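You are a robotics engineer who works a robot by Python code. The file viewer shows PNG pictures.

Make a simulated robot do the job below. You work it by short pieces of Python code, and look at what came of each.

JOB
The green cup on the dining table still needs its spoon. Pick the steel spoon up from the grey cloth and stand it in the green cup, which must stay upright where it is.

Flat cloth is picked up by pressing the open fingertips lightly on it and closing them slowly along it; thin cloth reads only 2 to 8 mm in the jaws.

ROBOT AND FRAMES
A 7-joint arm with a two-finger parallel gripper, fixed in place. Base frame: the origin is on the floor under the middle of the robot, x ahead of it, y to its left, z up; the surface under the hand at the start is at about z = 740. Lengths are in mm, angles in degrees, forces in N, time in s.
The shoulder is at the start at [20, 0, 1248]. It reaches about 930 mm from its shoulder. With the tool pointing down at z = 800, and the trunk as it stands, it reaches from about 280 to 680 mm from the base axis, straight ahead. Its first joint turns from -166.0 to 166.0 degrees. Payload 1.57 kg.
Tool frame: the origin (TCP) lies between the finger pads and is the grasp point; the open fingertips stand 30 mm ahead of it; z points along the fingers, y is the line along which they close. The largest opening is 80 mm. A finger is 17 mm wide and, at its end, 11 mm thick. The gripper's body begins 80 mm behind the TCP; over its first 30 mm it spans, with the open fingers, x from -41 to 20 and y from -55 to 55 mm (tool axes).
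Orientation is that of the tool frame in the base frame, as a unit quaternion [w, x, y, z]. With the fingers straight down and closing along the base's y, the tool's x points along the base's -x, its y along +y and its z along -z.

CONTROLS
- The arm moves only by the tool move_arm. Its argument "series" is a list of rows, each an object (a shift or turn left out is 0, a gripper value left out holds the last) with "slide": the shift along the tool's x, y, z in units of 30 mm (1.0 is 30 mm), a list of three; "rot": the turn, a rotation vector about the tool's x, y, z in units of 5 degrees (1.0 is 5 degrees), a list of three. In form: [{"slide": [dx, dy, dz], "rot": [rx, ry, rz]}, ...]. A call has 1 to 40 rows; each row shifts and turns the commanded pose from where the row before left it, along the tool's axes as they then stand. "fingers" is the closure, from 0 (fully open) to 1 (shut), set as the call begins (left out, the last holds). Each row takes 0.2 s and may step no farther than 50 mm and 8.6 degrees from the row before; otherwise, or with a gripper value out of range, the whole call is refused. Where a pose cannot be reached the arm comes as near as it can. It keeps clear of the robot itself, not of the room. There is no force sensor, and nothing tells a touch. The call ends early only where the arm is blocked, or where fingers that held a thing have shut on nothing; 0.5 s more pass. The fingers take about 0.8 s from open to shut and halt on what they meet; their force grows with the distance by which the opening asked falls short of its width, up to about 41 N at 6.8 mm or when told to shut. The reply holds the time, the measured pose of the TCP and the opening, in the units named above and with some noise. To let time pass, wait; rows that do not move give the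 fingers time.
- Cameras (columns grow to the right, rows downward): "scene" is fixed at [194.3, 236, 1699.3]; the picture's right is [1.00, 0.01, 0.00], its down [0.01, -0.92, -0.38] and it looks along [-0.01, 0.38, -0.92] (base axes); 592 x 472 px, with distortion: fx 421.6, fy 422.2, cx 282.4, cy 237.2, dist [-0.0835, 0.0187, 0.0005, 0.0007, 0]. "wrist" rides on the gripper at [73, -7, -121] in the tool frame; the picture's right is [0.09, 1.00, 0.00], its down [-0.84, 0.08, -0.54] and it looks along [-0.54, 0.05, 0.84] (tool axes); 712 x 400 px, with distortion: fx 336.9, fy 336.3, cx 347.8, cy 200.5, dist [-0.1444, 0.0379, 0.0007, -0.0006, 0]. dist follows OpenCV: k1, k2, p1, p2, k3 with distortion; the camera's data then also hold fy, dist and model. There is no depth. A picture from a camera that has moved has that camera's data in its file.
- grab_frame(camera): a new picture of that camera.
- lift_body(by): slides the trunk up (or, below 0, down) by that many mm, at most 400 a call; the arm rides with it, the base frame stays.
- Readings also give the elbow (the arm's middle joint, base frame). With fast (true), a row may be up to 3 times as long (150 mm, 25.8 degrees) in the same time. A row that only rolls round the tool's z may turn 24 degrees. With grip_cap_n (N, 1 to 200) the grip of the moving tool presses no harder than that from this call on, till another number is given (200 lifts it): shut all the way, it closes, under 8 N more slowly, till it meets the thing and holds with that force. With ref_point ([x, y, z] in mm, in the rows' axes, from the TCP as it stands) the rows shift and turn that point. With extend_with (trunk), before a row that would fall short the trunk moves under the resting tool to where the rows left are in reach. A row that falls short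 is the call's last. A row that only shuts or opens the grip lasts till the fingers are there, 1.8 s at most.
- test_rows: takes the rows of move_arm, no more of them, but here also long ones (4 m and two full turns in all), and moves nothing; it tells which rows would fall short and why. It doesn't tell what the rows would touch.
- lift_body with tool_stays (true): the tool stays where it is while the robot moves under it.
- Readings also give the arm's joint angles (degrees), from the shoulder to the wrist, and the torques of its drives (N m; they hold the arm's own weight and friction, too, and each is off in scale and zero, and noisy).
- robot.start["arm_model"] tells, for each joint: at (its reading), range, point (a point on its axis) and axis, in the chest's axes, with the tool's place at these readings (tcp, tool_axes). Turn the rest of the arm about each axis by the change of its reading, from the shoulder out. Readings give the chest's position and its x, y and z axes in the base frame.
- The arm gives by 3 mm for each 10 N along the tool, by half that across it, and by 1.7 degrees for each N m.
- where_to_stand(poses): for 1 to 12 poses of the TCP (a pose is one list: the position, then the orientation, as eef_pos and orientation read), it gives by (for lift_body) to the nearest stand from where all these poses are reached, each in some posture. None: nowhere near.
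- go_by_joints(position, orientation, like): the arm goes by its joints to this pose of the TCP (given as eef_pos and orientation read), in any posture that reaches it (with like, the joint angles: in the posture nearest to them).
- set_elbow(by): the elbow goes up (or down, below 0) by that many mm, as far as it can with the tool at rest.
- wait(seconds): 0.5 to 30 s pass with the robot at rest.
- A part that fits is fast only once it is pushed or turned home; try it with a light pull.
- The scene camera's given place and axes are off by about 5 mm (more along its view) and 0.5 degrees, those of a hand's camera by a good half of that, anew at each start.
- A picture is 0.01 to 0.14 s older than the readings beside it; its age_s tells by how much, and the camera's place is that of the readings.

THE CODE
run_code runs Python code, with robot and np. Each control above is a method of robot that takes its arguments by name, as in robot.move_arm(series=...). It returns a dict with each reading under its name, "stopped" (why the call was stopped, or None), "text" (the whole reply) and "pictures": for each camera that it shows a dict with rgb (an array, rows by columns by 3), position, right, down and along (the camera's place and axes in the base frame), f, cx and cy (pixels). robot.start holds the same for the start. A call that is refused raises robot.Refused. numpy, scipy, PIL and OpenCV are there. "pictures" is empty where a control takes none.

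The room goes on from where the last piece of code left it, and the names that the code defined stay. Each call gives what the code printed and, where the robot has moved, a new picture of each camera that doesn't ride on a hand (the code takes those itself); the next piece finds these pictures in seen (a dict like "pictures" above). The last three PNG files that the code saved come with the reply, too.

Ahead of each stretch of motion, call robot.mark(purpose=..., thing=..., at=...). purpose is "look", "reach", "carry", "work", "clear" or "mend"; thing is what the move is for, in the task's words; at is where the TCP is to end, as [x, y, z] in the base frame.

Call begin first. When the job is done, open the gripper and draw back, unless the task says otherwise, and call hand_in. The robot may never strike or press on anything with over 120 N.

Request:
begin()

```text
The code runs in /workdir/runs/start0.
time: 0.0
eef_pos: [47.0, 406.5, 1144.6]
orientation: [-0.001, 0.0, 1.0, 0.0]
width: 80.0
joint angles: [-97.4, 17.5, -12.9, 117.0, 5.4, 46.0, 81.4]
joint torques: [-0.31, -15.04, -0.24, -5.35, -0.03, 0.15, -0.01]
elbow: [9.6, 140.2, 1579.9]
trunk travel left (down, up): [-428.0, 52.0]
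chest position: [0.7, 0.2, 1248.0]
chest axes: [[1.0, 0.0, 0.0], [0.0, 1.0, 0.0], [0.0, 0.0, 1.0]]
at 0 s; pictures: scene
```

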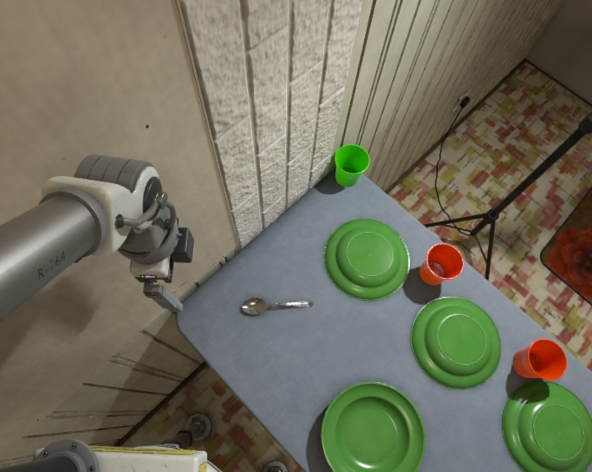

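```python
import cv2, PIL.Image as I
print({k:(v if k not in('pictures',) else list(v)) for k,v in robot.start.items()})
s=robot.grab_frame(camera='scene');w=robot.grab_frame(camera='wrist')
S=s['pictures']['scene'];W=w['pictures']['wrist']
for P in (S,W): print({k:v for k,v in P.items() if k!='rgb'})
I.fromarray(S['rgb']).resize((1776,1416),I.LANCZOS).save('s.png')
I.fromarray(W['rgb']).resize((1424,800),I.LANCZOS).save('w.png')
```

```text
{'stopped': None, 'text': 'time: 0.0\neef_pos: [47.0, 406.5, 1144.6]\norientation: [-0.001, 0.0, 1.0, 0.0]\nwidth: 80.0\njoint angles: [-97.4, 17.5, -12.9, 117.0, 5.4, 46.0, 81.4]\njoint torques: [-0.31, -15.04, -0.24, -5.35, -0.03, 0.15, -0.01]\nelbow: [9.6, 140.2, 1579.9]\ntrunk travel left (down, up): [-428.0, 52.0]\nchest position: [0.7, 0.2, 1248.0]\nchest axes: [[1.0, 0.0, 0.0], [0.0, 1.0, 0.0], [0.0, 0.0, 1.0]]', 'time': 0.0, 'eef_pos': [47.0, 406.5, 1144.6], 'orientation': [-0.001, 0.0, 1.0, 0.0], 'width': 80.0, 'joint angles': [-97.4, 17.5, -12.9, 117.0, 5.4, 46.0, 81.4], 'joint torques': [-0.31, -15.04, -0.24, -5.35, -0.03, 0.15, -0.01], 'elbow': [9.6, 140.2, 1579.9], 'trunk travel left (down, up)': [-428.0, 52.0], 'chest position': [0.7, 0.2, 1248.0], 'chest axes': [[1.0, 0.0, 0.0], [0.0, 1.0, 0.0], [0.0, 0.0, 1.0]], 'pictures': ['scene', 'wrist'], 'arm_model': {'at': [-97.44, 17.55, -12.92, 116.96, 5.39, 46.0, 81.35], 'range': [[-164.0, 164.0], [-84.0, 118.0], [-147.0, 147.0], [2.0, 147.0], [-164.0, 164.0], [-115.0, 115.0], [-172.0, 172.0]], 'point': [[20.0, 0.0, -140.0], [20.0, 0.0, 0.0], [15.8, 32.3, 103.0], [9.4, 140.1, 333.2], [21.6, 241.4, 282.2], [46.6, 405.9, 121.7], [46.6, 406.0, 51.7]], 'axis': [[0.0, 0.0, -1.0], [-0.9916, -0.1295, 0.0], [-0.039, 0.299, 0.9535], [-0.9941, 0.0853, -0.0674], [0.1081, 0.7116, -0.6943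], [-0.9886, 0.1504, 0.0002], [-0.0002, 0.0005, -1.0]], 'slides': [False, False, False, False, False, False, False], 'tcp': [46.5, 406.0, -103.3], 'tool_axes': [[-1.0, 0.0001, 0.0002], [0.0001, 1.0, 0.0005], [-0.0002, 0.0005, -1.0]]}}
{'position': array([ 194.3,  236. , 1699.3]), 'right': array([0.9999, 0.0145, 0.    ]), 'down': array([ 0.0134, -0.9248, -0.3803]), 'along': array([-0.0055,  0.3803, -0.9249]), 'f': 421.6, 'cx': 282.4, 'cy': 237.2, 'fy': 422.2, 'dist': array([-0.0835,  0.0187,  0.0005,  0.0007,  0.    ]), 'model': 'radial', 'age_s': 0.116}
{'position': array([ -27.6,  399.8, 1266.5]), 'right': array([-0.0929,  0.9957,  0.0014]), 'down': array([0.8366, 0.0773, 0.5424]), 'along': array([ 0.54  ,  0.0516, -0.8401]), 'f': 336.9, 'cx': 347.8, 'cy': 200.5, 'fy': 336.3, 'dist': array([-0.1444,  0.0379,  0.0007, -0.0006,  0.    ]), 'model': 'radial', 'age_s': 0.031}
at 0 s; pictures: s.png, w.png
```

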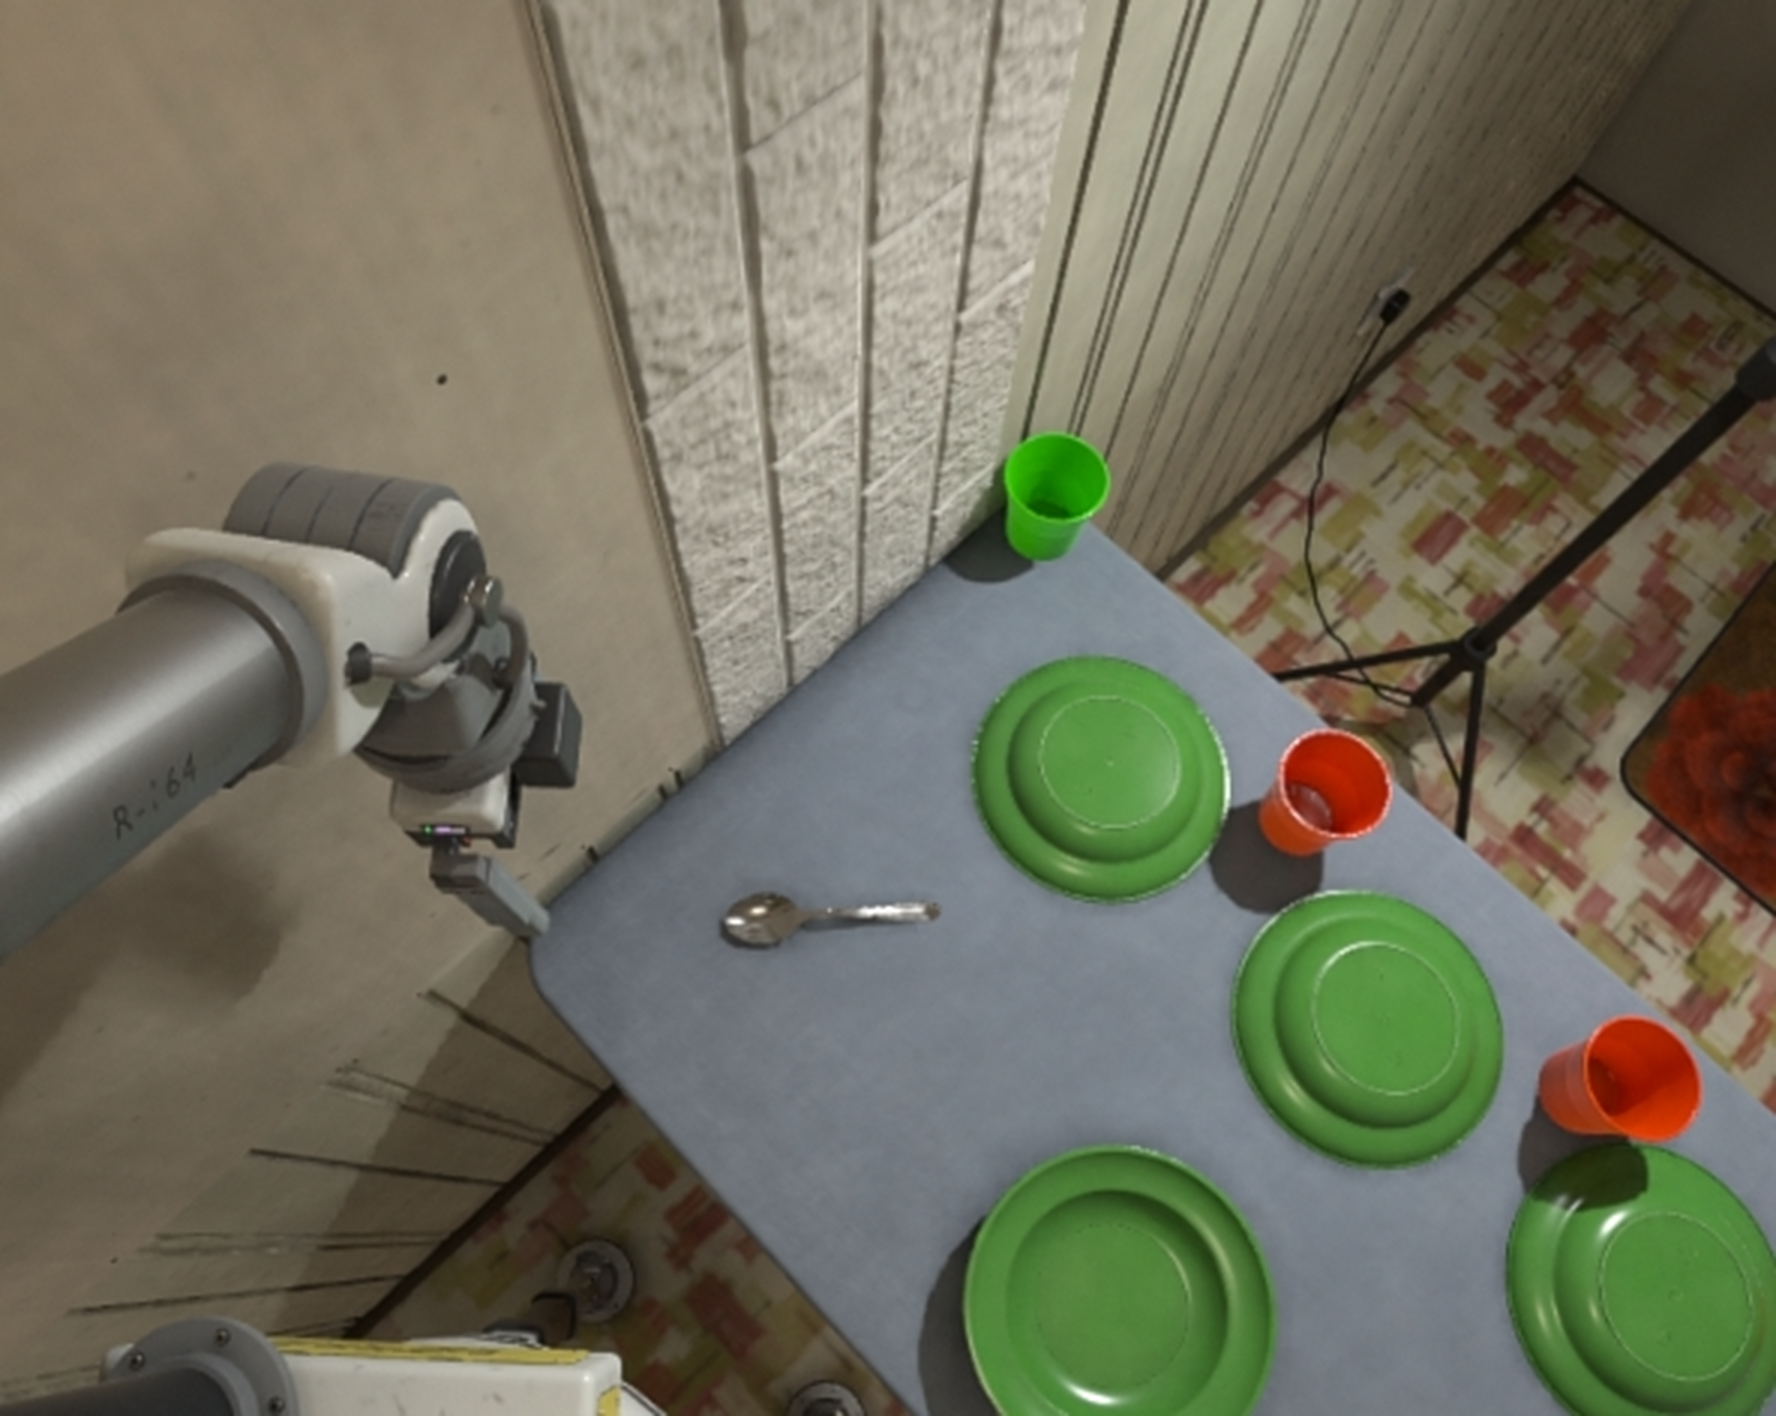

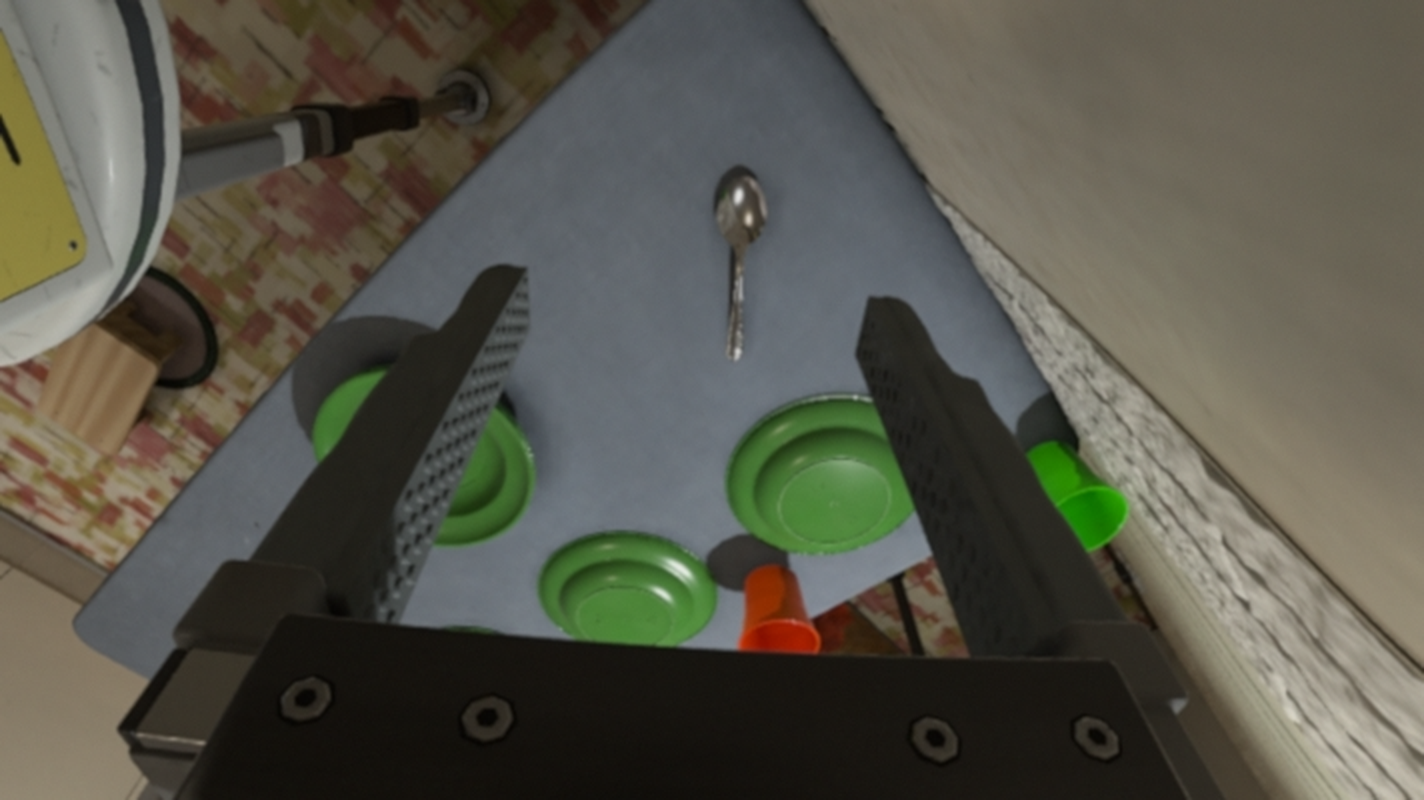

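```python
def K(P): return np.array([[P['f'],0,P['cx']],[0,P['fy'],P['cy']],[0,0,1]])
def ray(P,u,v):
    p=cv2.undistortPointsIter(np.array([[[u,v]]],float),K(P),np.array(P['dist'],float),None,None,(3,100,1e-9))[0,0]
    d=p[0]*P['right']+p[1]*P['down']+P['along'];return np.array(P['position'],float),d/np.linalg.norm(d)
def onz(P,u,v,z):
    o,d=ray(P,u,v);return o+d*(z-o[2])/d[2]
def tri(*rs):
    A=np.zeros((3,3));b=np.zeros(3)
    for o,d in rs:
        M=np.eye(3)-np.outer(d,d);A+=M;b+=M@o
    p=np.linalg.solve(A,b);return p.round(1),[round(float(np.linalg.norm(np.cross(p-o,d))),1) for o,d in rs]
def proj(P,X):
    X=np.atleast_2d(np.array(X,float))-P['position'];C=np.stack([X@P['right'],X@P['down'],X@P['along']],1)
    return cv2.projectPoints(C,np.zeros(3),np.zeros(3),K(P),np.array(P['dist'],float))[0][:,0]
def crop(P,x0,y0,x1,y1,k,name,pts=None):
    im=np.array(I.fromarray(P['rgb'][y0:y1,x0:x1]).resize(((x1-x0)*k,(y1-y0)*k),I.BICUBIC)).copy()
    for x in range((x0//10+1)*10,x1,10):
        X=int((x-x0+.5)*k);cv2.line(im,(X,0),(X,8),(255,255,0),1);cv2.putText(im,str(x),(X-12,20),0,.4,(255,255,0),1)
    for y in range((y0//10+1)*10,y1,10):
        Y=int((y-y0+.5)*k);cv2.line(im,(0,Y),(8,Y),(255,255,0),1);cv2.putText(im,str(y),(10,Y+4),0,.4,(255,255,0),1)
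    if pts is not None:
        for u,v in pts: cv2.circle(im,(int((u-x0+.5)*k),int((v-y0+.5)*k)),2,(255,0,255),-1)
    I.fromarray(im).save(name)
crop(S,230,280,325,330,12,'a.png');crop(S,305,130,390,205,12,'b.png');crop(W,490,190,590,290,10,'c.png')
print(tri(ray(S,240.5,307.5),ray(W,370,83)),tri(ray(S,313,303.5),ray(W,367,179.5)))
print(tri(ray(S,369.5,254),ray(W,417,252)))
for uv in [(179,314),(240,249),(300,197),(330,172),(365,175),(450,246),(204,360)]: print(uv,onz(S,*uv,740).round())
```

```text
(array([ 93.3, 449.4, 743.4]), [3.8, 3.8]) (array([261.1, 463.2, 744.4]), [1.5, 1.5])
(array([392.4, 574.8, 778.2]), [0.5, 0.5])
(179, 314) [-47. 436. 740.]
(240, 249) [ 86. 598. 740.]
(300, 197) [232. 742. 740.]
(330, 172) [311. 818. 740.]
(365, 175) [403. 810. 740.]
(450, 246) [603. 613. 740.]
(204, 360) [ 19. 334. 740.]
at 0 s; pictures: a.png, b.png, c.png
```

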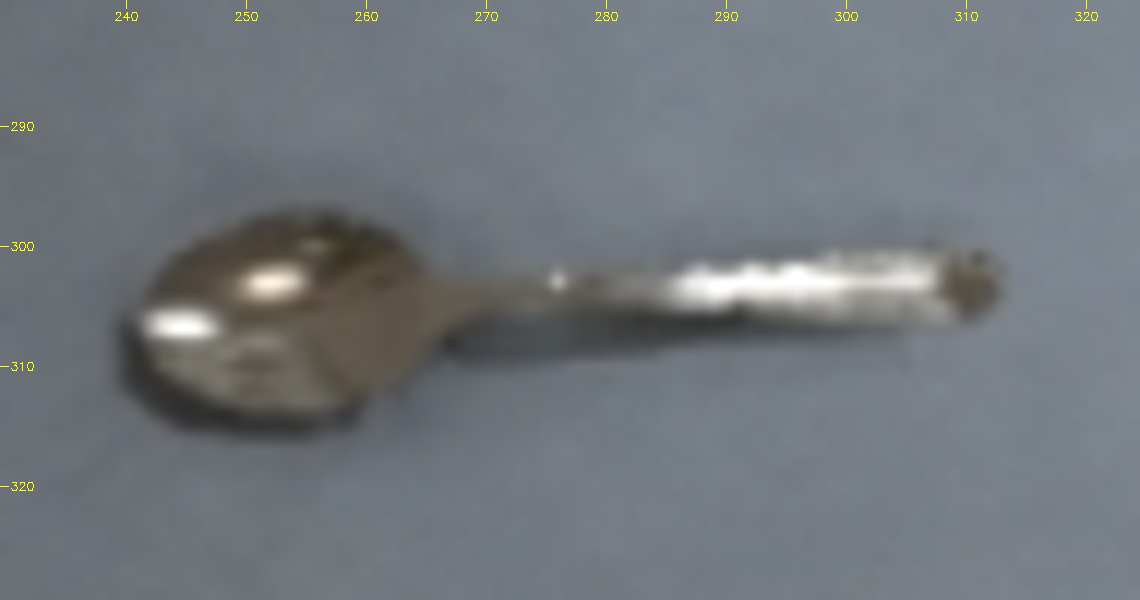

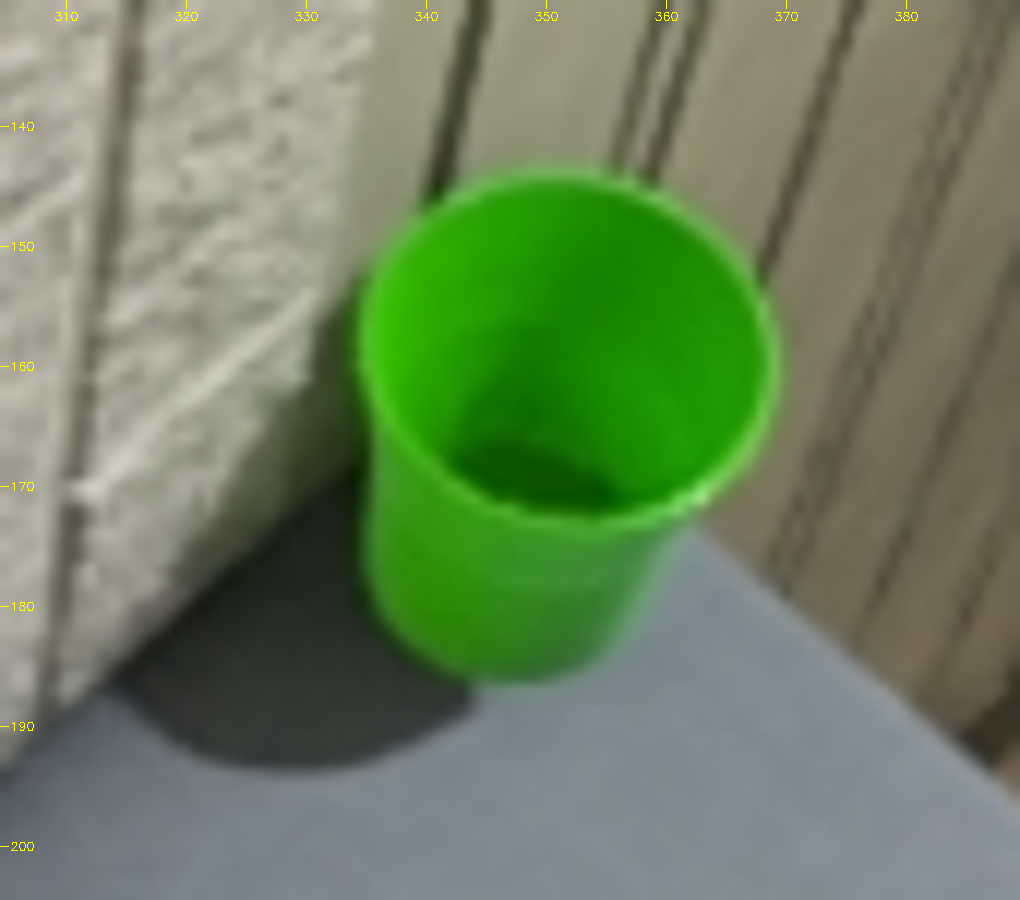

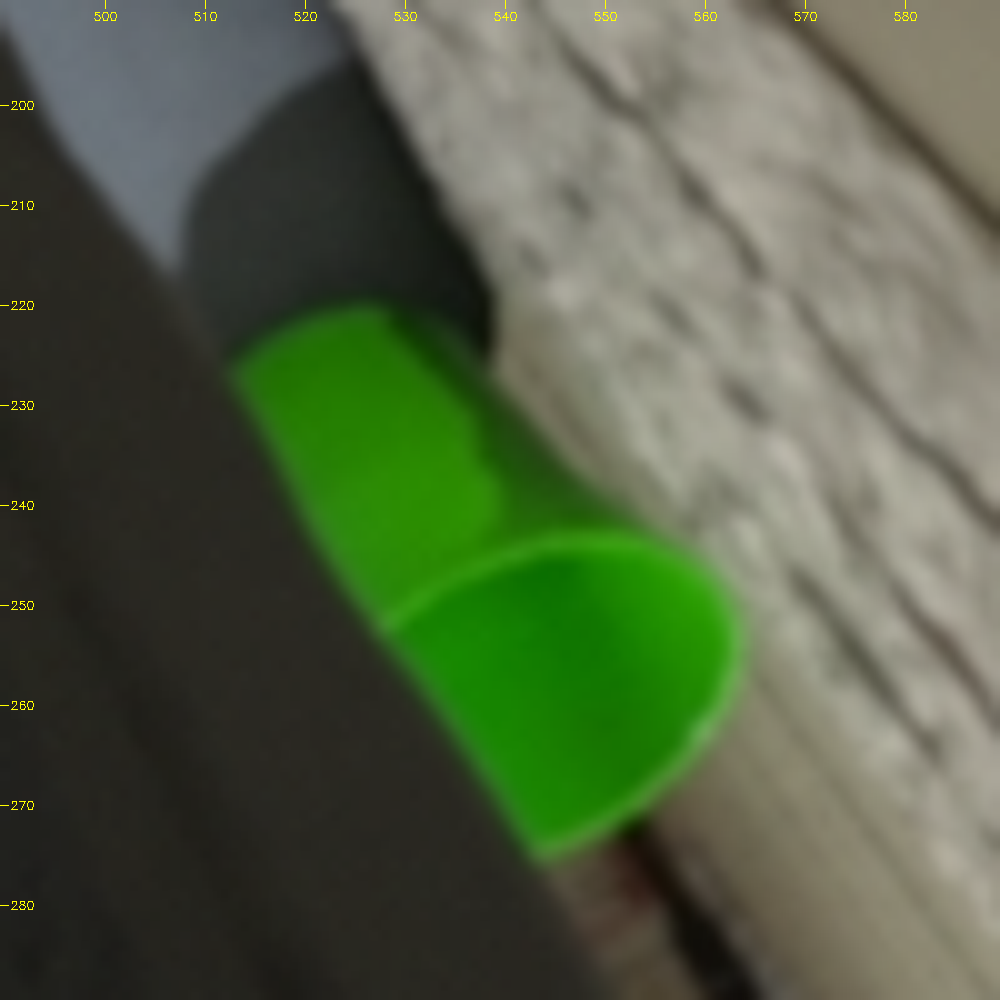

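```python
from scipy.optimize import least_squares
from scipy.spatial.transform import Rotation as Rot, Slerp
def cp(x0,y0,k,pts): return [(x0+x/k-.5,y0+y/k-.5) for x,y in pts]
rimS=cp(305,130,12,[(550,172),(630,185),(720,240),(772,350),(755,440),(700,497),(590,526),(490,502),(400,425),(367,330),(395,255),(460,195)])
rimW=cp(490,190,10,[(385,630),(470,575),(540,548),(610,538),(690,560),(738,635),(715,725),(650,797),(550,855)])
def fitc(obs,x0):
    def f(p):
        return [np.hypot(*(onz(P,u,v,p[2])[:2]-p[:2]))-p[3] for P,pts in obs for u,v in pts]
    r=least_squares(f,x0);return r.x.round(1),np.round(r.fun,1)
print(fitc([(S,rimS),(W,rimW)],[360,800,840,40]))
for z in (820,830,840,850,860): 
    q=np.array([onz(S,u,v,z) for u,v in rimS]);r=least_squares(lambda p:np.hypot(*(q[:,:2]-p[:2]).T)-p[2],[360,800,40]);print(z,r.x.round(1))
bS=cp(305,130,12,[(367,580),(390,625),(440,667),(520,685),(590,665),(630,620)])
q=np.array([onz(S,u,v,742) for u,v in bS]);r=least_squares(lambda p:np.hypot(*(q[:,:2]-p[:2]).T)-p[2],[360,800,30]);print(r.x.round(1))
for uv in [(403,0),(440,55),(465,93),(500,155),(524,191)]: print(uv,onz(W,*uv,740).round())
```

```text
(array([357.2, 806.4, 823.1,  41.7]), array([ 1.6,  0.9, -0. , -1.2, -0.5,  0. , -0. , -0.6, -0.8,  0.7,  0.4,
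        1.3,  1.5,  0.3,  0.2,  0. , -1.2, -2.1, -1.4, -0.5,  1.3]))
820 [357.5 809.2  42. ]
830 [355.6 802.7  41.5]
840 [353.8 796.2  41. ]
850 [351.9 789.7  40.5]
860 [350.1 783.1  40.1]
[354.  804.   30.3]
(403, 0) [-30. 478. 740.]
(440, 55) [ 39. 546. 740.]
(465, 93) [ 91. 598. 740.]
(500, 155) [191. 691. 740.]
(524, 191) [258. 764. 740.]
at 0 s; pictures: none, as the robot has not moved
```

```python
AM=robot.start['arm_model']
def q2R(q): return Rot.from_quat([q[1],q[2],q[3],q[0]])
def R2q(R): x,y,z,w=R.as_quat();return [float(w),float(x),float(y),float(z)]
def fk(q,chest=(0.7,0.2,1248.)):
    R=np.eye(3);t=np.zeros(3);pts=[]
    for i in range(7):
        a=np.array(AM['axis'][i]);a/=np.linalg.norm(a);p=np.array(AM['point'][i])
        pts.append(R@p+t+chest)
        Ri=Rot.from_rotvec(a*np.radians(q[i]-AM['at'][i])).as_matrix()
        t=R@(p-Ri@p)+t;R=R@Ri
    return R@np.array(AM['tcp'])+t+chest,Rot.from_matrix(R@np.array(AM['tool_axes']).T),np.array(pts)
rng=np.array(AM['range'])
def ik(p,R,q0,chest=(0.7,0.2,1248.),w=0.02):
    def f(q):
        P,RR,_=fk(q,chest);return np.r_[P-p,(RR*R.inv()).as_rotvec()*300,w*(q-q0)]
    r=least_squares(f,np.clip(q0,rng[:,0]+.1,rng[:,1]-.1),bounds=(rng[:,0],rng[:,1]));return r.x,np.linalg.norm(r.fun[:6])
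def toolR(az,th):
    # tool x points (when fingers are straight down) to azimuth az; th tilts the fingers toward az
    h=np.array([np.cos(np.radians(az)),np.sin(np.radians(az)),0]);t=np.radians(th)
    z=h*np.sin(t)+np.array([0,0,-np.cos(t)]);x=h*np.cos(t)+np.array([0,0,np.sin(t)])
    return Rot.from_matrix(np.stack([x,np.cross(z,x),z],1))
def rows_from(poses):
    out=[]
    for (p0,R0),(p1,R1) in zip(poses[:-1],poses[1:]):
        out.append({'slide':(R0.inv().apply(np.array(p1)-p0)/30).tolist(),'rot':(np.degrees((R0.inv()*R1).as_rotvec())/5).tolist()})
    return out
def line(p0,R0,p1,R1,n,ease=True):
    s=np.linspace(0,1,n+1)
    if ease: s=0.5*s+0.5*(3*s**2-2*s**3)
    sl=Slerp([0,1],Rot.concatenate([R0,R1]));p0=np.array(p0,float);p1=np.array(p1,float)
    return [(p0+(p1-p0)*u,sl(min(u,1))) for u in s]
def pose(r): return np.array(r['eef_pos']),q2R(r['orientation'])
p0,R0=pose(robot.start);q0=np.array(robot.start['joint angles'])
Rg=toolR(184.7,35)
G=np.array([223,460,745.]);pg=G-Rg.apply([0,0,28])
qg,e=ik(pg,Rg,q0);print(pg,qg.round(),e,fk(qg)[2][[3,5]].round())
tipT=Rg.inv().apply(np.array([93,449,748.])-pg);print('tip in tool',tipT)
for az in (60,70,80,90,100):
    Rr=toolR(az+180,-80)
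    pr=np.array([356,805,746.])-Rr.apply(tipT)
    for qq in (np.array([-67,80,0,45,0,-40,0.]),qg):
        qr,e=ik(pr,Rr,qq);print(az,pr.round(),qr.round(),round(e,1),fk(qr)[2][[3,5]].round().tolist())
print([onz(S,u,v,0).round() for u,v in [(387,192),(527,60),(205,362),(120,442)]])
pts=[p0+R0.apply([x,y,z]) for x in(-8.5,8.5) for y in(-40,40) for z in (30,0)]
crop(W,200,110,500,260,5,'a.png',proj(W,pts))
```

```text
[239.00613618 461.31594394 767.93625724] [-50.  91.   7.  53.  20.  62.  33.] 0.022926717455842308 [[ 248.  279. 1207.]
 [ 368.  472.  952.]]
tip in tool [108.59073224  -0.31100513 100.37372553]
60 [316. 736. 870.] [-70.  97.   2.  48.  14. -47. -10.] 0.0 [[139.0, 333.0, 1170.0], [205.0, 544.0, 909.0]]
60 [316. 736. 870.] [-79.  98. -18.  48.  26. -43.   2.] 0.0 [[96.0, 344.0, 1164.0], [205.0, 544.0, 909.0]]
70 [328. 730. 870.] [-66.  96.  -1.  50.  -5. -46.   3.] 0.0 [[163.0, 324.0, 1174.0], [252.0, 522.0, 909.0]]
70 [328. 730. 870.] [-71.  97. -10.  50.   0. -47.  10.] 0.0 [[142.0, 332.0, 1171.0], [253.0, 522.0, 909.0]]
80 [342. 726. 870.] [-63.  98.  -5.  45. -23. -47.  18.] 0.0 [[183.0, 312.0, 1162.0], [303.0, 508.0, 909.0]]
80 [342. 726. 870.] [-63.  98.  -5.  45. -23. -47.  18.] 0.0 [[183.0, 312.0, 1162.0], [303.0, 508.0, 909.0]]
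90 [356. 725. 870.] [-61. 105. -16.  31. -36. -49.  38.] 0.0 [[193.0, 293.0, 1124.0], [356.0, 503.0, 909.0]]
90 [356. 725. 870.] [-61. 105. -15.  31. -37. -49.  38.] 0.0 [[194.0, 292.0, 1124.0], [356.0, 503.0, 909.0]]
100 [370. 726. 870.] [-56. 113. -31.  11. -41. -50.  56.] 17.1 [[213.0, 256.0, 1079.0], [395.0, 497.0, 919.0]]
100 [370. 726. 870.] [-57. 113. -35.  11. -37. -50.  56.] 17.1 [[213.0, 256.0, 1079.0], [395.0, 497.0, 919.0]]
[array([ 661., 1166.,    0.]), array([1522., 2014.,    0.]), array([-112.,  402.,    0.]), array([-410.,  102.,    0.])]
at 0 s; pictures: a.png
```

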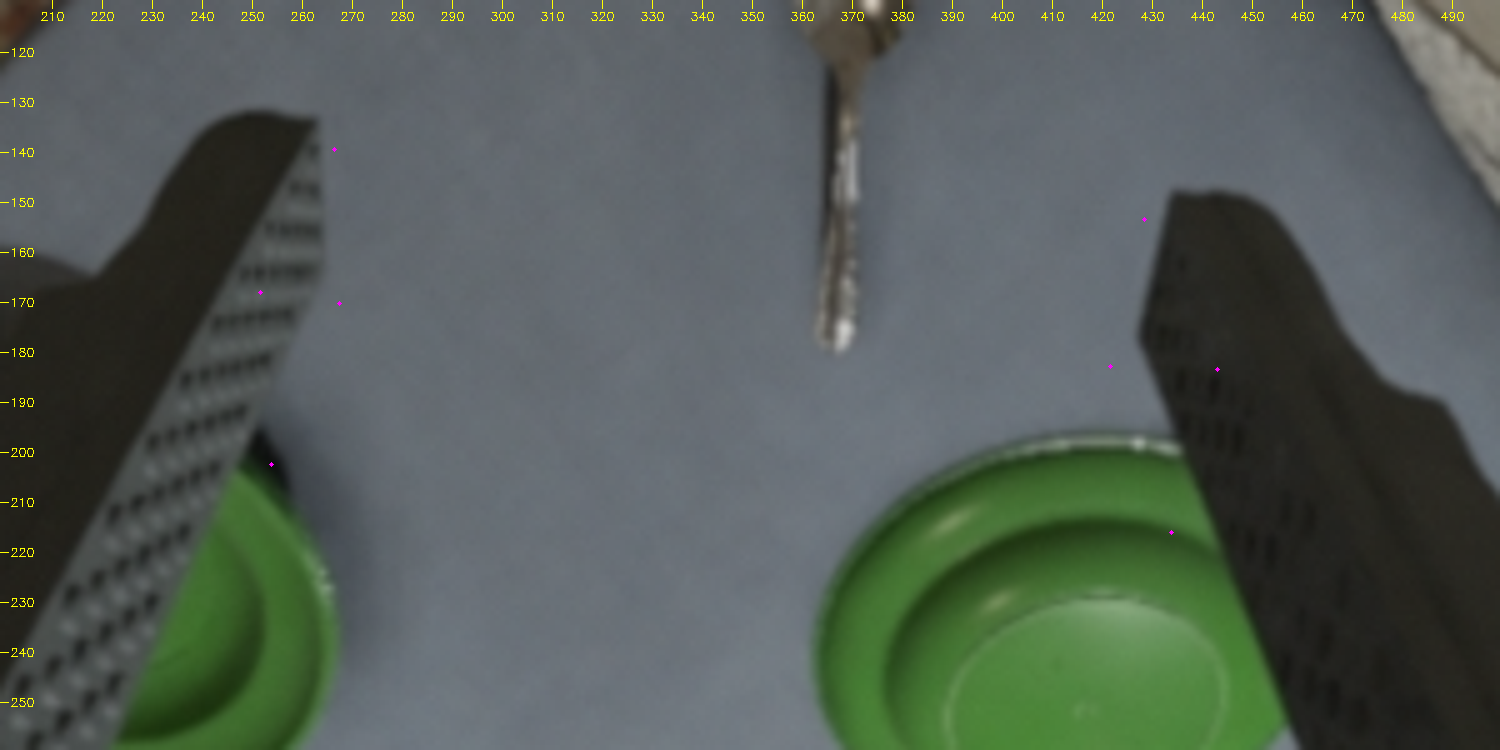

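```python
pre=pg+[0,0,80]
rows=rows_from(line(p0,R0,pre,Rg,10))
t=robot.test_rows(series=rows);print(t['text'])
robot.mark(purpose='reach',thing='steel spoon',at=pre.round().tolist())
r1=robot.move_arm(series=rows,fingers=0.55);print(r1['text'])
w1=robot.grab_frame(camera='wrist');W1=w1['pictures']['wrist']
I.fromarray(W1['rgb']).resize((1424,800),I.LANCZOS).save('w.png')
```

```text
every row is in reach
time: 2.5
eef_pos: [239.2, 460.9, 848.0]
orientation: [-0.3, -0.041, 0.953, -0.013]
width: 35.9
joint angles: [-51.5, 78.2, 3.7, 66.1, 24.6, 62.5, 31.5]
joint torques: [-1.72, -27.62, 0.68, -4.16, 0.15, 0.86, 0.01]
elbow: [240.1, 277.9, 1286.5]
joints allow a turn about the tool's z of: [160.0, -240.0]
trunk travel left (down, up): [-428.0, 52.0]
chest position: [0.6, 0.1, 1248.0]
chest axes: [[1.0, 0.0, 0.0001], [0.0, 1.0, 0.0001], [-0.0001, -0.0001, 1.0]]
at 3 s; pictures: scene, w.png
```

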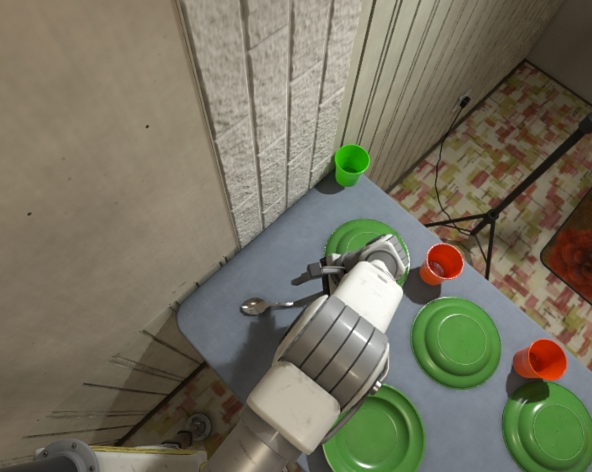

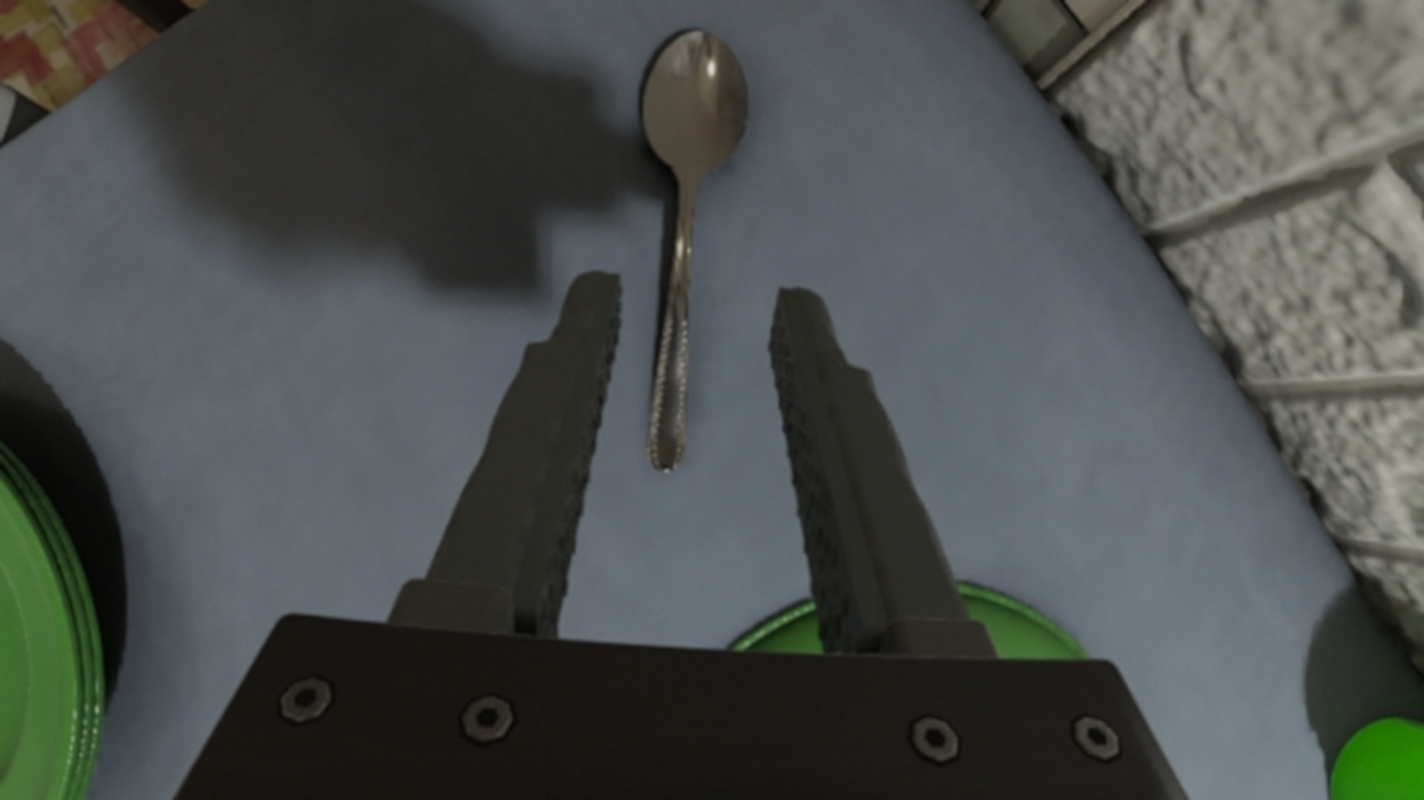

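```python
p1,R1=pose(r1)
ims=[robot.grab_frame(camera='wrist')['pictures']['wrist'] for _ in range(4)]
W1=dict(ims[0]);W1['rgb']=np.mean([i['rgb'] for i in ims],0).astype(np.uint8)
for k in('position','right','down','along'): W1[k]=np.mean([i[k] for i in ims],0)
print([i['position'] for i in ims], R1.inv().apply(W1['position']-p1),R0.inv().apply(W['position']-p0))
pts=[p1+R1.apply([x,y,z]) for x in(-8.5,8.5) for y in(-18,18) for z in (30,)]
crop(W1,275,5,425,245,6,'a.png',proj(W1,pts))
crop(W,340,75,400,190,12,'b.png')
```

```text
[array([247.7, 454.8, 988.8]), array([247.7, 454.8, 988.8]), array([247.7, 454.8, 988.8]), array([247.7, 454.8, 988.8])] [  74.1423445    -6.83299015 -119.95967238] [  74.84365056   -6.7        -121.75055635]
at 3 s; pictures: a.png, b.png
```

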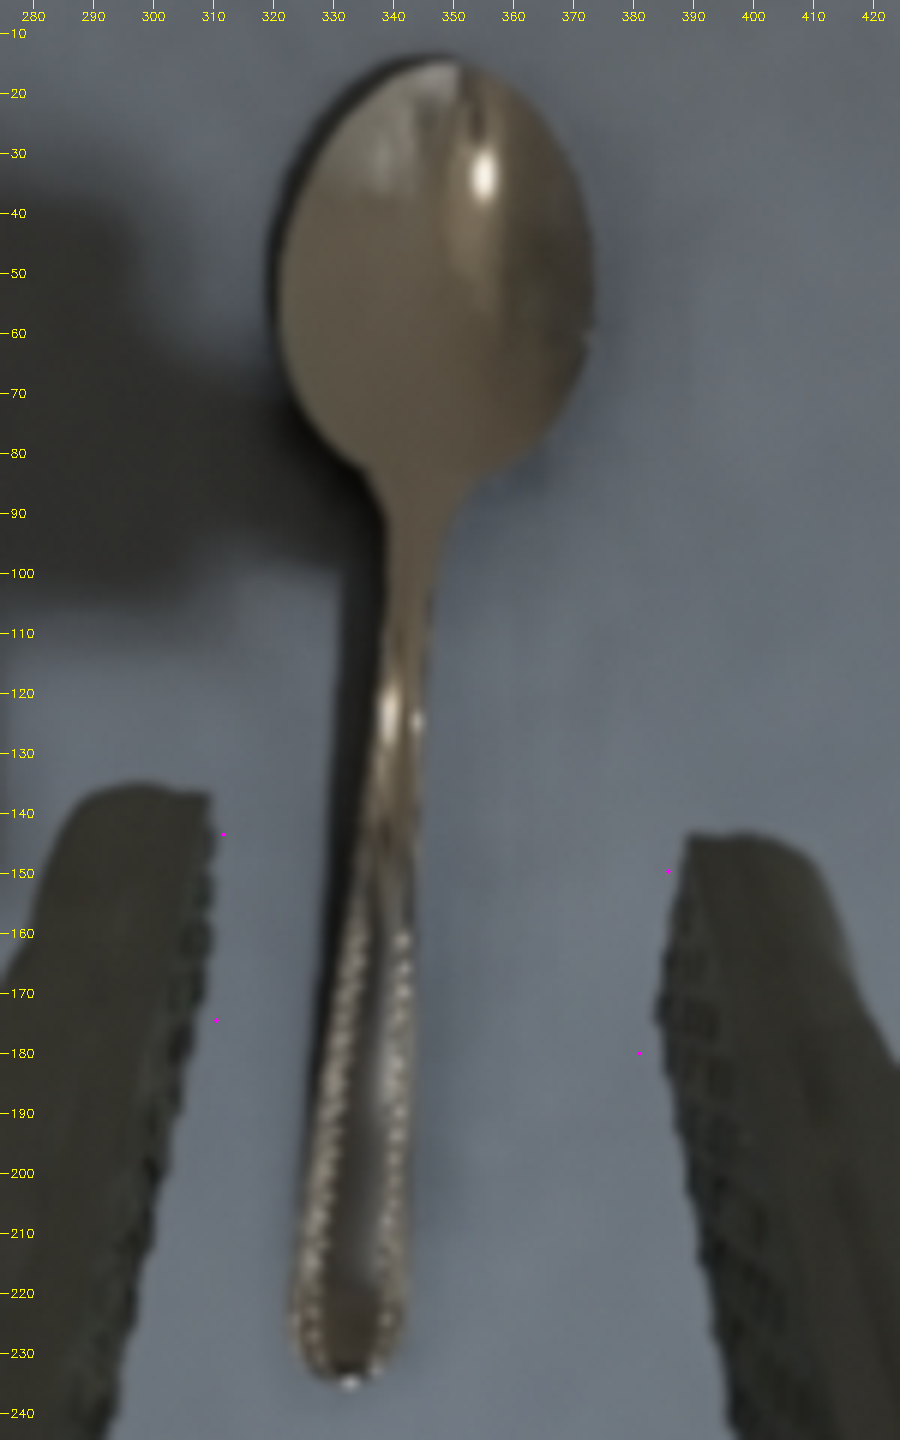

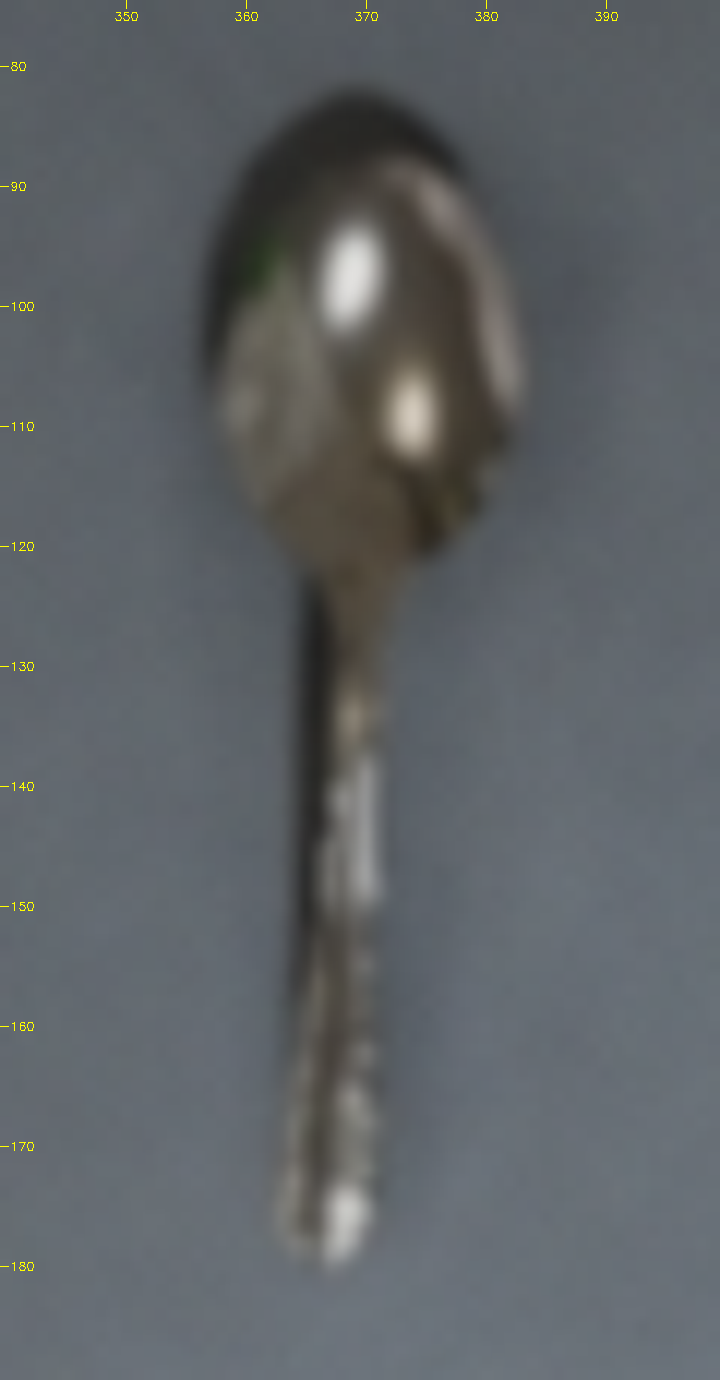

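```python
def adj(P,d): 
    Q=dict(P);Q['position']=P['position']+d[0]*P['right']+d[1]*P['down']+d[2]*P['along'];return Q
obs=[(W,p0,R0,[8.5,-41,30],(263,133)),(W,p0,R0,[8.5,41,30],(433.7,147.5)),(W,p0,R0,[-8.5,-41,30],(264,164)),(W,p0,R0,[-8.5,41,30],(427.2,177)),
(W1,p1,R1,[8.5,-19,30],(309.5,136.5)),(W1,p1,R1,[8.5,19,30],(389,143)),(W1,p1,R1,[-8.5,19,30],(384,173))]
f=lambda d:np.concatenate([proj(adj(P,d),p+R.apply(x))[0]-uv for P,p,R,x,uv in obs])
r=least_squares(f,[0,0,0]);dcam=r.x;print(dcam,r.fun.round(1))
for d in ([0,0,0],dcam,[dcam[0],dcam[1],0]):
    A,B=adj(W,d),adj(W1,d);print(d)
    print(' end',tri(ray(A,366.3,180),ray(B,332.5,235.5)),tri(ray(A,366.3,180),ray(B,332.5,235.5),ray(S,312.8,303.3)))
    print(' neck',tri(ray(A,369.5,122),ray(B,344.7,84)))
    print(' tip',tri(ray(A,370.5,86.5),ray(B,349,15)))
    print(' shadowtip',tri(ray(A,369,82),ray(B,346,13)))
    print([onz(B,u,v,z).round(1).tolist() for u,v,z in[(332.8,222,743),(336.2,180,746),(338.2,155,749),(342.3,110,753),(347.2,52,748)]])
    print(np.linalg.norm(onz(B,321,52,748)-onz(B,373.5,54,748)),np.linalg.norm(onz(B,329,180,746)-onz(B,343.5,181,746)))
# plate rim in the first wrist picture and the scene, for the table's level
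crop(W,350,185,480,290,9,'a.png');crop(S,315,210,420,305,10,'b.png')
```

```text
[-0.36927109  2.62282974  4.46515436] [-0.  -0.8 -0.4 -0.6  0.1  0.1 -1.2  0.3 -0.1 -0.2  0.8 -0.   0.6  1.4]
[0, 0, 0]
 end (array([264.4, 460.3, 739.8]), [0.9, 0.9]) (array([261.9, 461.3, 747. ]), [1.7, 3.0, 3.3])
 neck (array([152.9, 451.3, 748.5]), [1.0, 1.0])
 tip (array([ 96.3, 445.8, 747.3]), [1.2, 1.2])
 shadowtip (array([ 91.1, 443.1, 741.1]), [1.3, 1.3])
[[254.6, 458.0, 743.0], [224.2, 455.6, 746.0], [206.4, 454.1, 749.0], [174.4, 451.8, 753.0], [127.5, 448.1, 748.0]]
39.396862704577465 10.503621886103499
[-0.36927109  2.62282974  4.46515436]
 end (array([266.5, 460.1, 742. ]), [0.5, 0.5]) (array([262.8, 460.9, 750.9]), [1.6, 3.5, 3.5])
 neck (array([156.9, 451.4, 747.8]), [0.8, 0.8])
 tip (array([100.7, 446. , 745.8]), [1.0, 1.0])
 shadowtip (array([ 95.5, 443.3, 739.6]), [1.1, 1.1])
[[257.0, 458.2, 743.0], [227.1, 455.8, 746.0], [209.7, 454.4, 749.0], [178.2, 452.1, 753.0], [132.3, 448.5, 748.0]]
38.650044711579966 10.306152392042277
[np.float64(-0.36927108889864413), np.float64(2.622829744031361), 0]
 end (array([267. , 460.2, 740.5]), [0.8, 0.8]) (array([263.1, 461. , 749.9]), [1.6, 3.9, 3.7])
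 neck (array([155.6, 451.3, 748.5]), [1.0, 1.0])
 tip (array([ 98.9, 445.8, 747.1]), [1.1, 1.1])
 shadowtip (array([ 93.7, 443.1, 740.9]), [1.3, 1.3])
[[257.3, 458.1, 743.0], [226.8, 455.6, 746.0], [209.1, 454.2, 749.0], [177.0, 451.8, 753.0], [130.2, 448.2, 748.0]]
39.3791196584766 10.498930367728798
at 3 s; pictures: a.png, b.png
```

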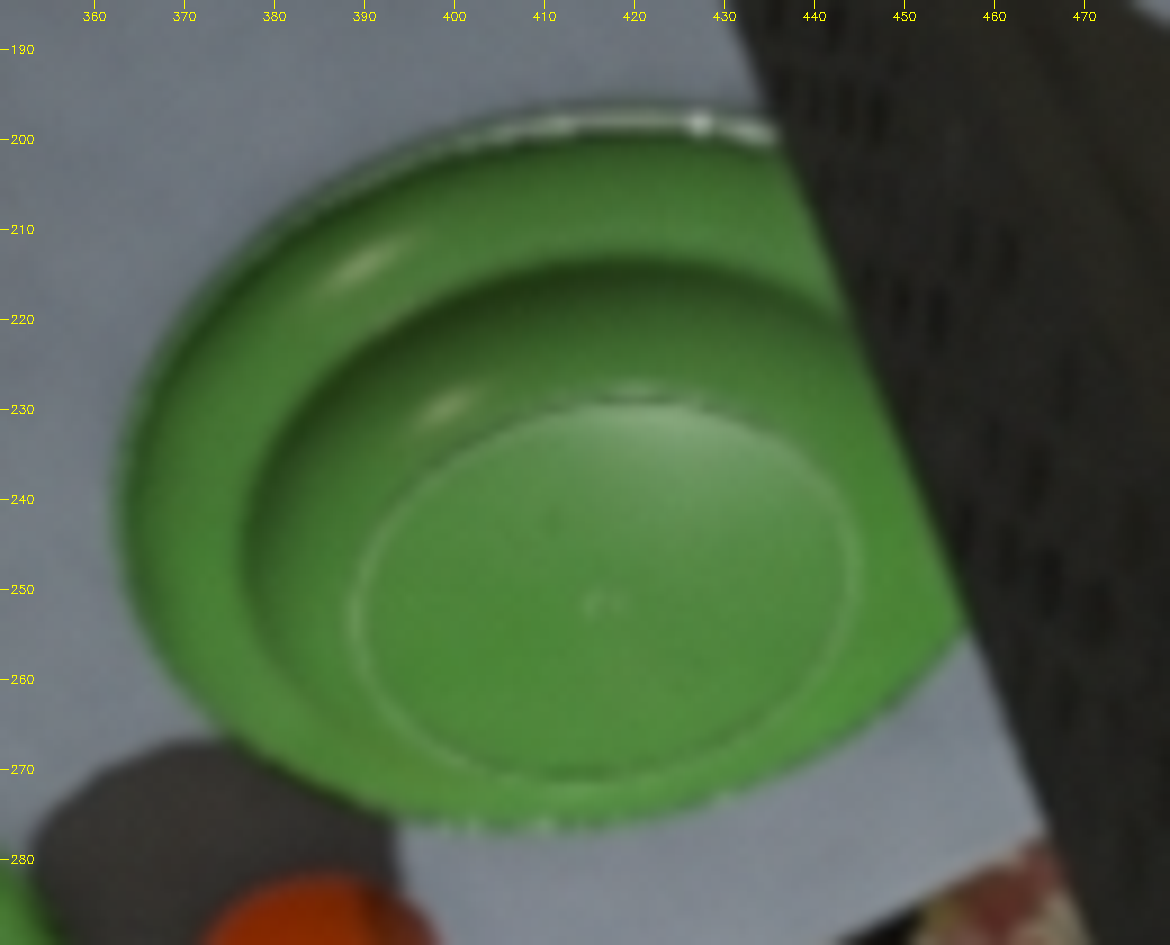

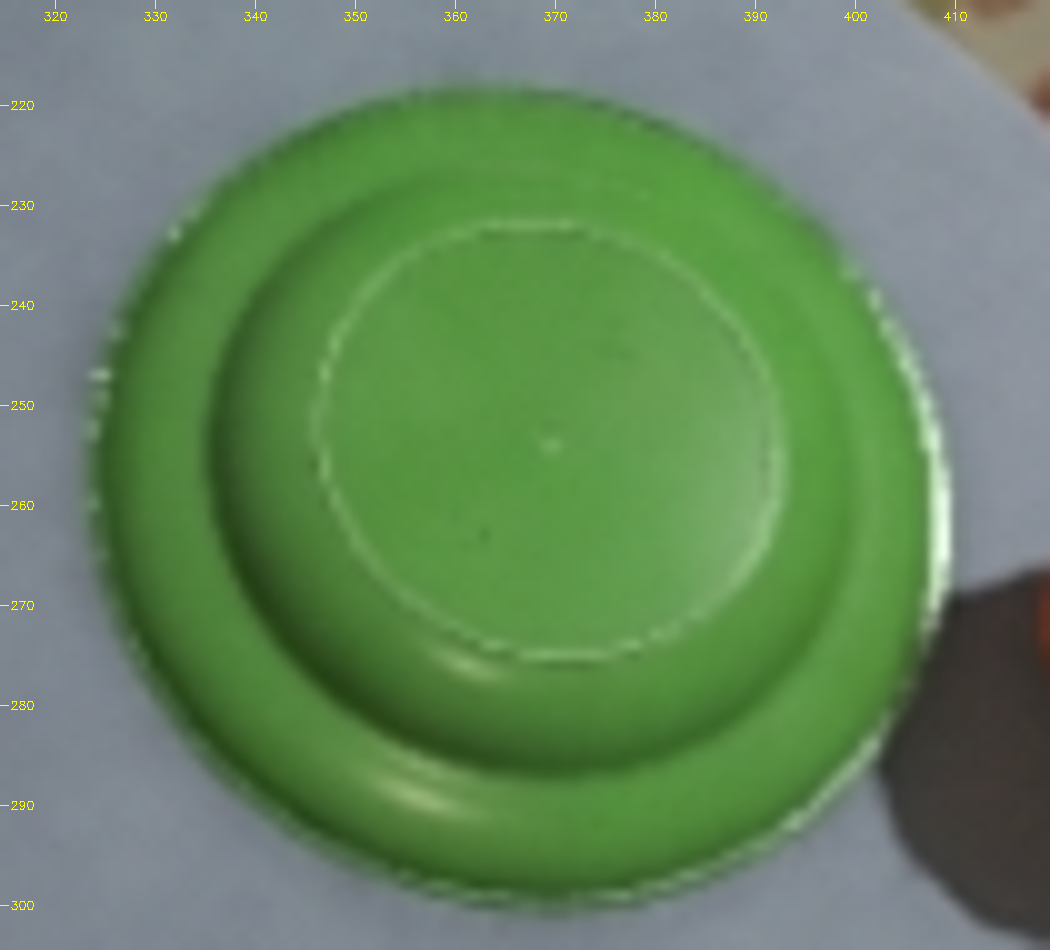

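```python
Rg=toolR(184.5,35);pg=np.array([233.2,456.3,770.])
robot.mark(purpose='reach',thing='steel spoon',at=pg.tolist())
r2=robot.move_arm(series=rows_from(line(p1,R1,pg,Rg,5)));print(r2['text'])
W2=robot.grab_frame(camera='wrist')['pictures']['wrist']
I.fromarray(W2['rgb']).resize((1424,800),I.LANCZOS).save('w.png')
crop(W2,270,90,430,290,6,'a.png')
```

```text
time: 3.9
eef_pos: [236.1, 457.8, 769.4]
orientation: [-0.301, -0.035, 0.953, -0.011]
width: 35.6
joint angles: [-51.6, 90.0, 4.0, 55.6, 24.4, 61.5, 31.2]
joint torques: [0.0, -24.63, 0.14, -3.68, -0.17, -0.3, -0.03]
elbow: [240.1, 284.9, 1214.9]
joints allow a turn about the tool's z of: [150.0, -230.0]
trunk travel left (down, up): [-428.0, 52.0]
chest position: [0.5, -0.2, 1248.2]
chest axes: [[1.0, 0.0, 0.0002], [0.0, 1.0, 0.0004], [-0.0002, -0.0004, 1.0]]
at 4 s; pictures: scene, w.png, a.png
```

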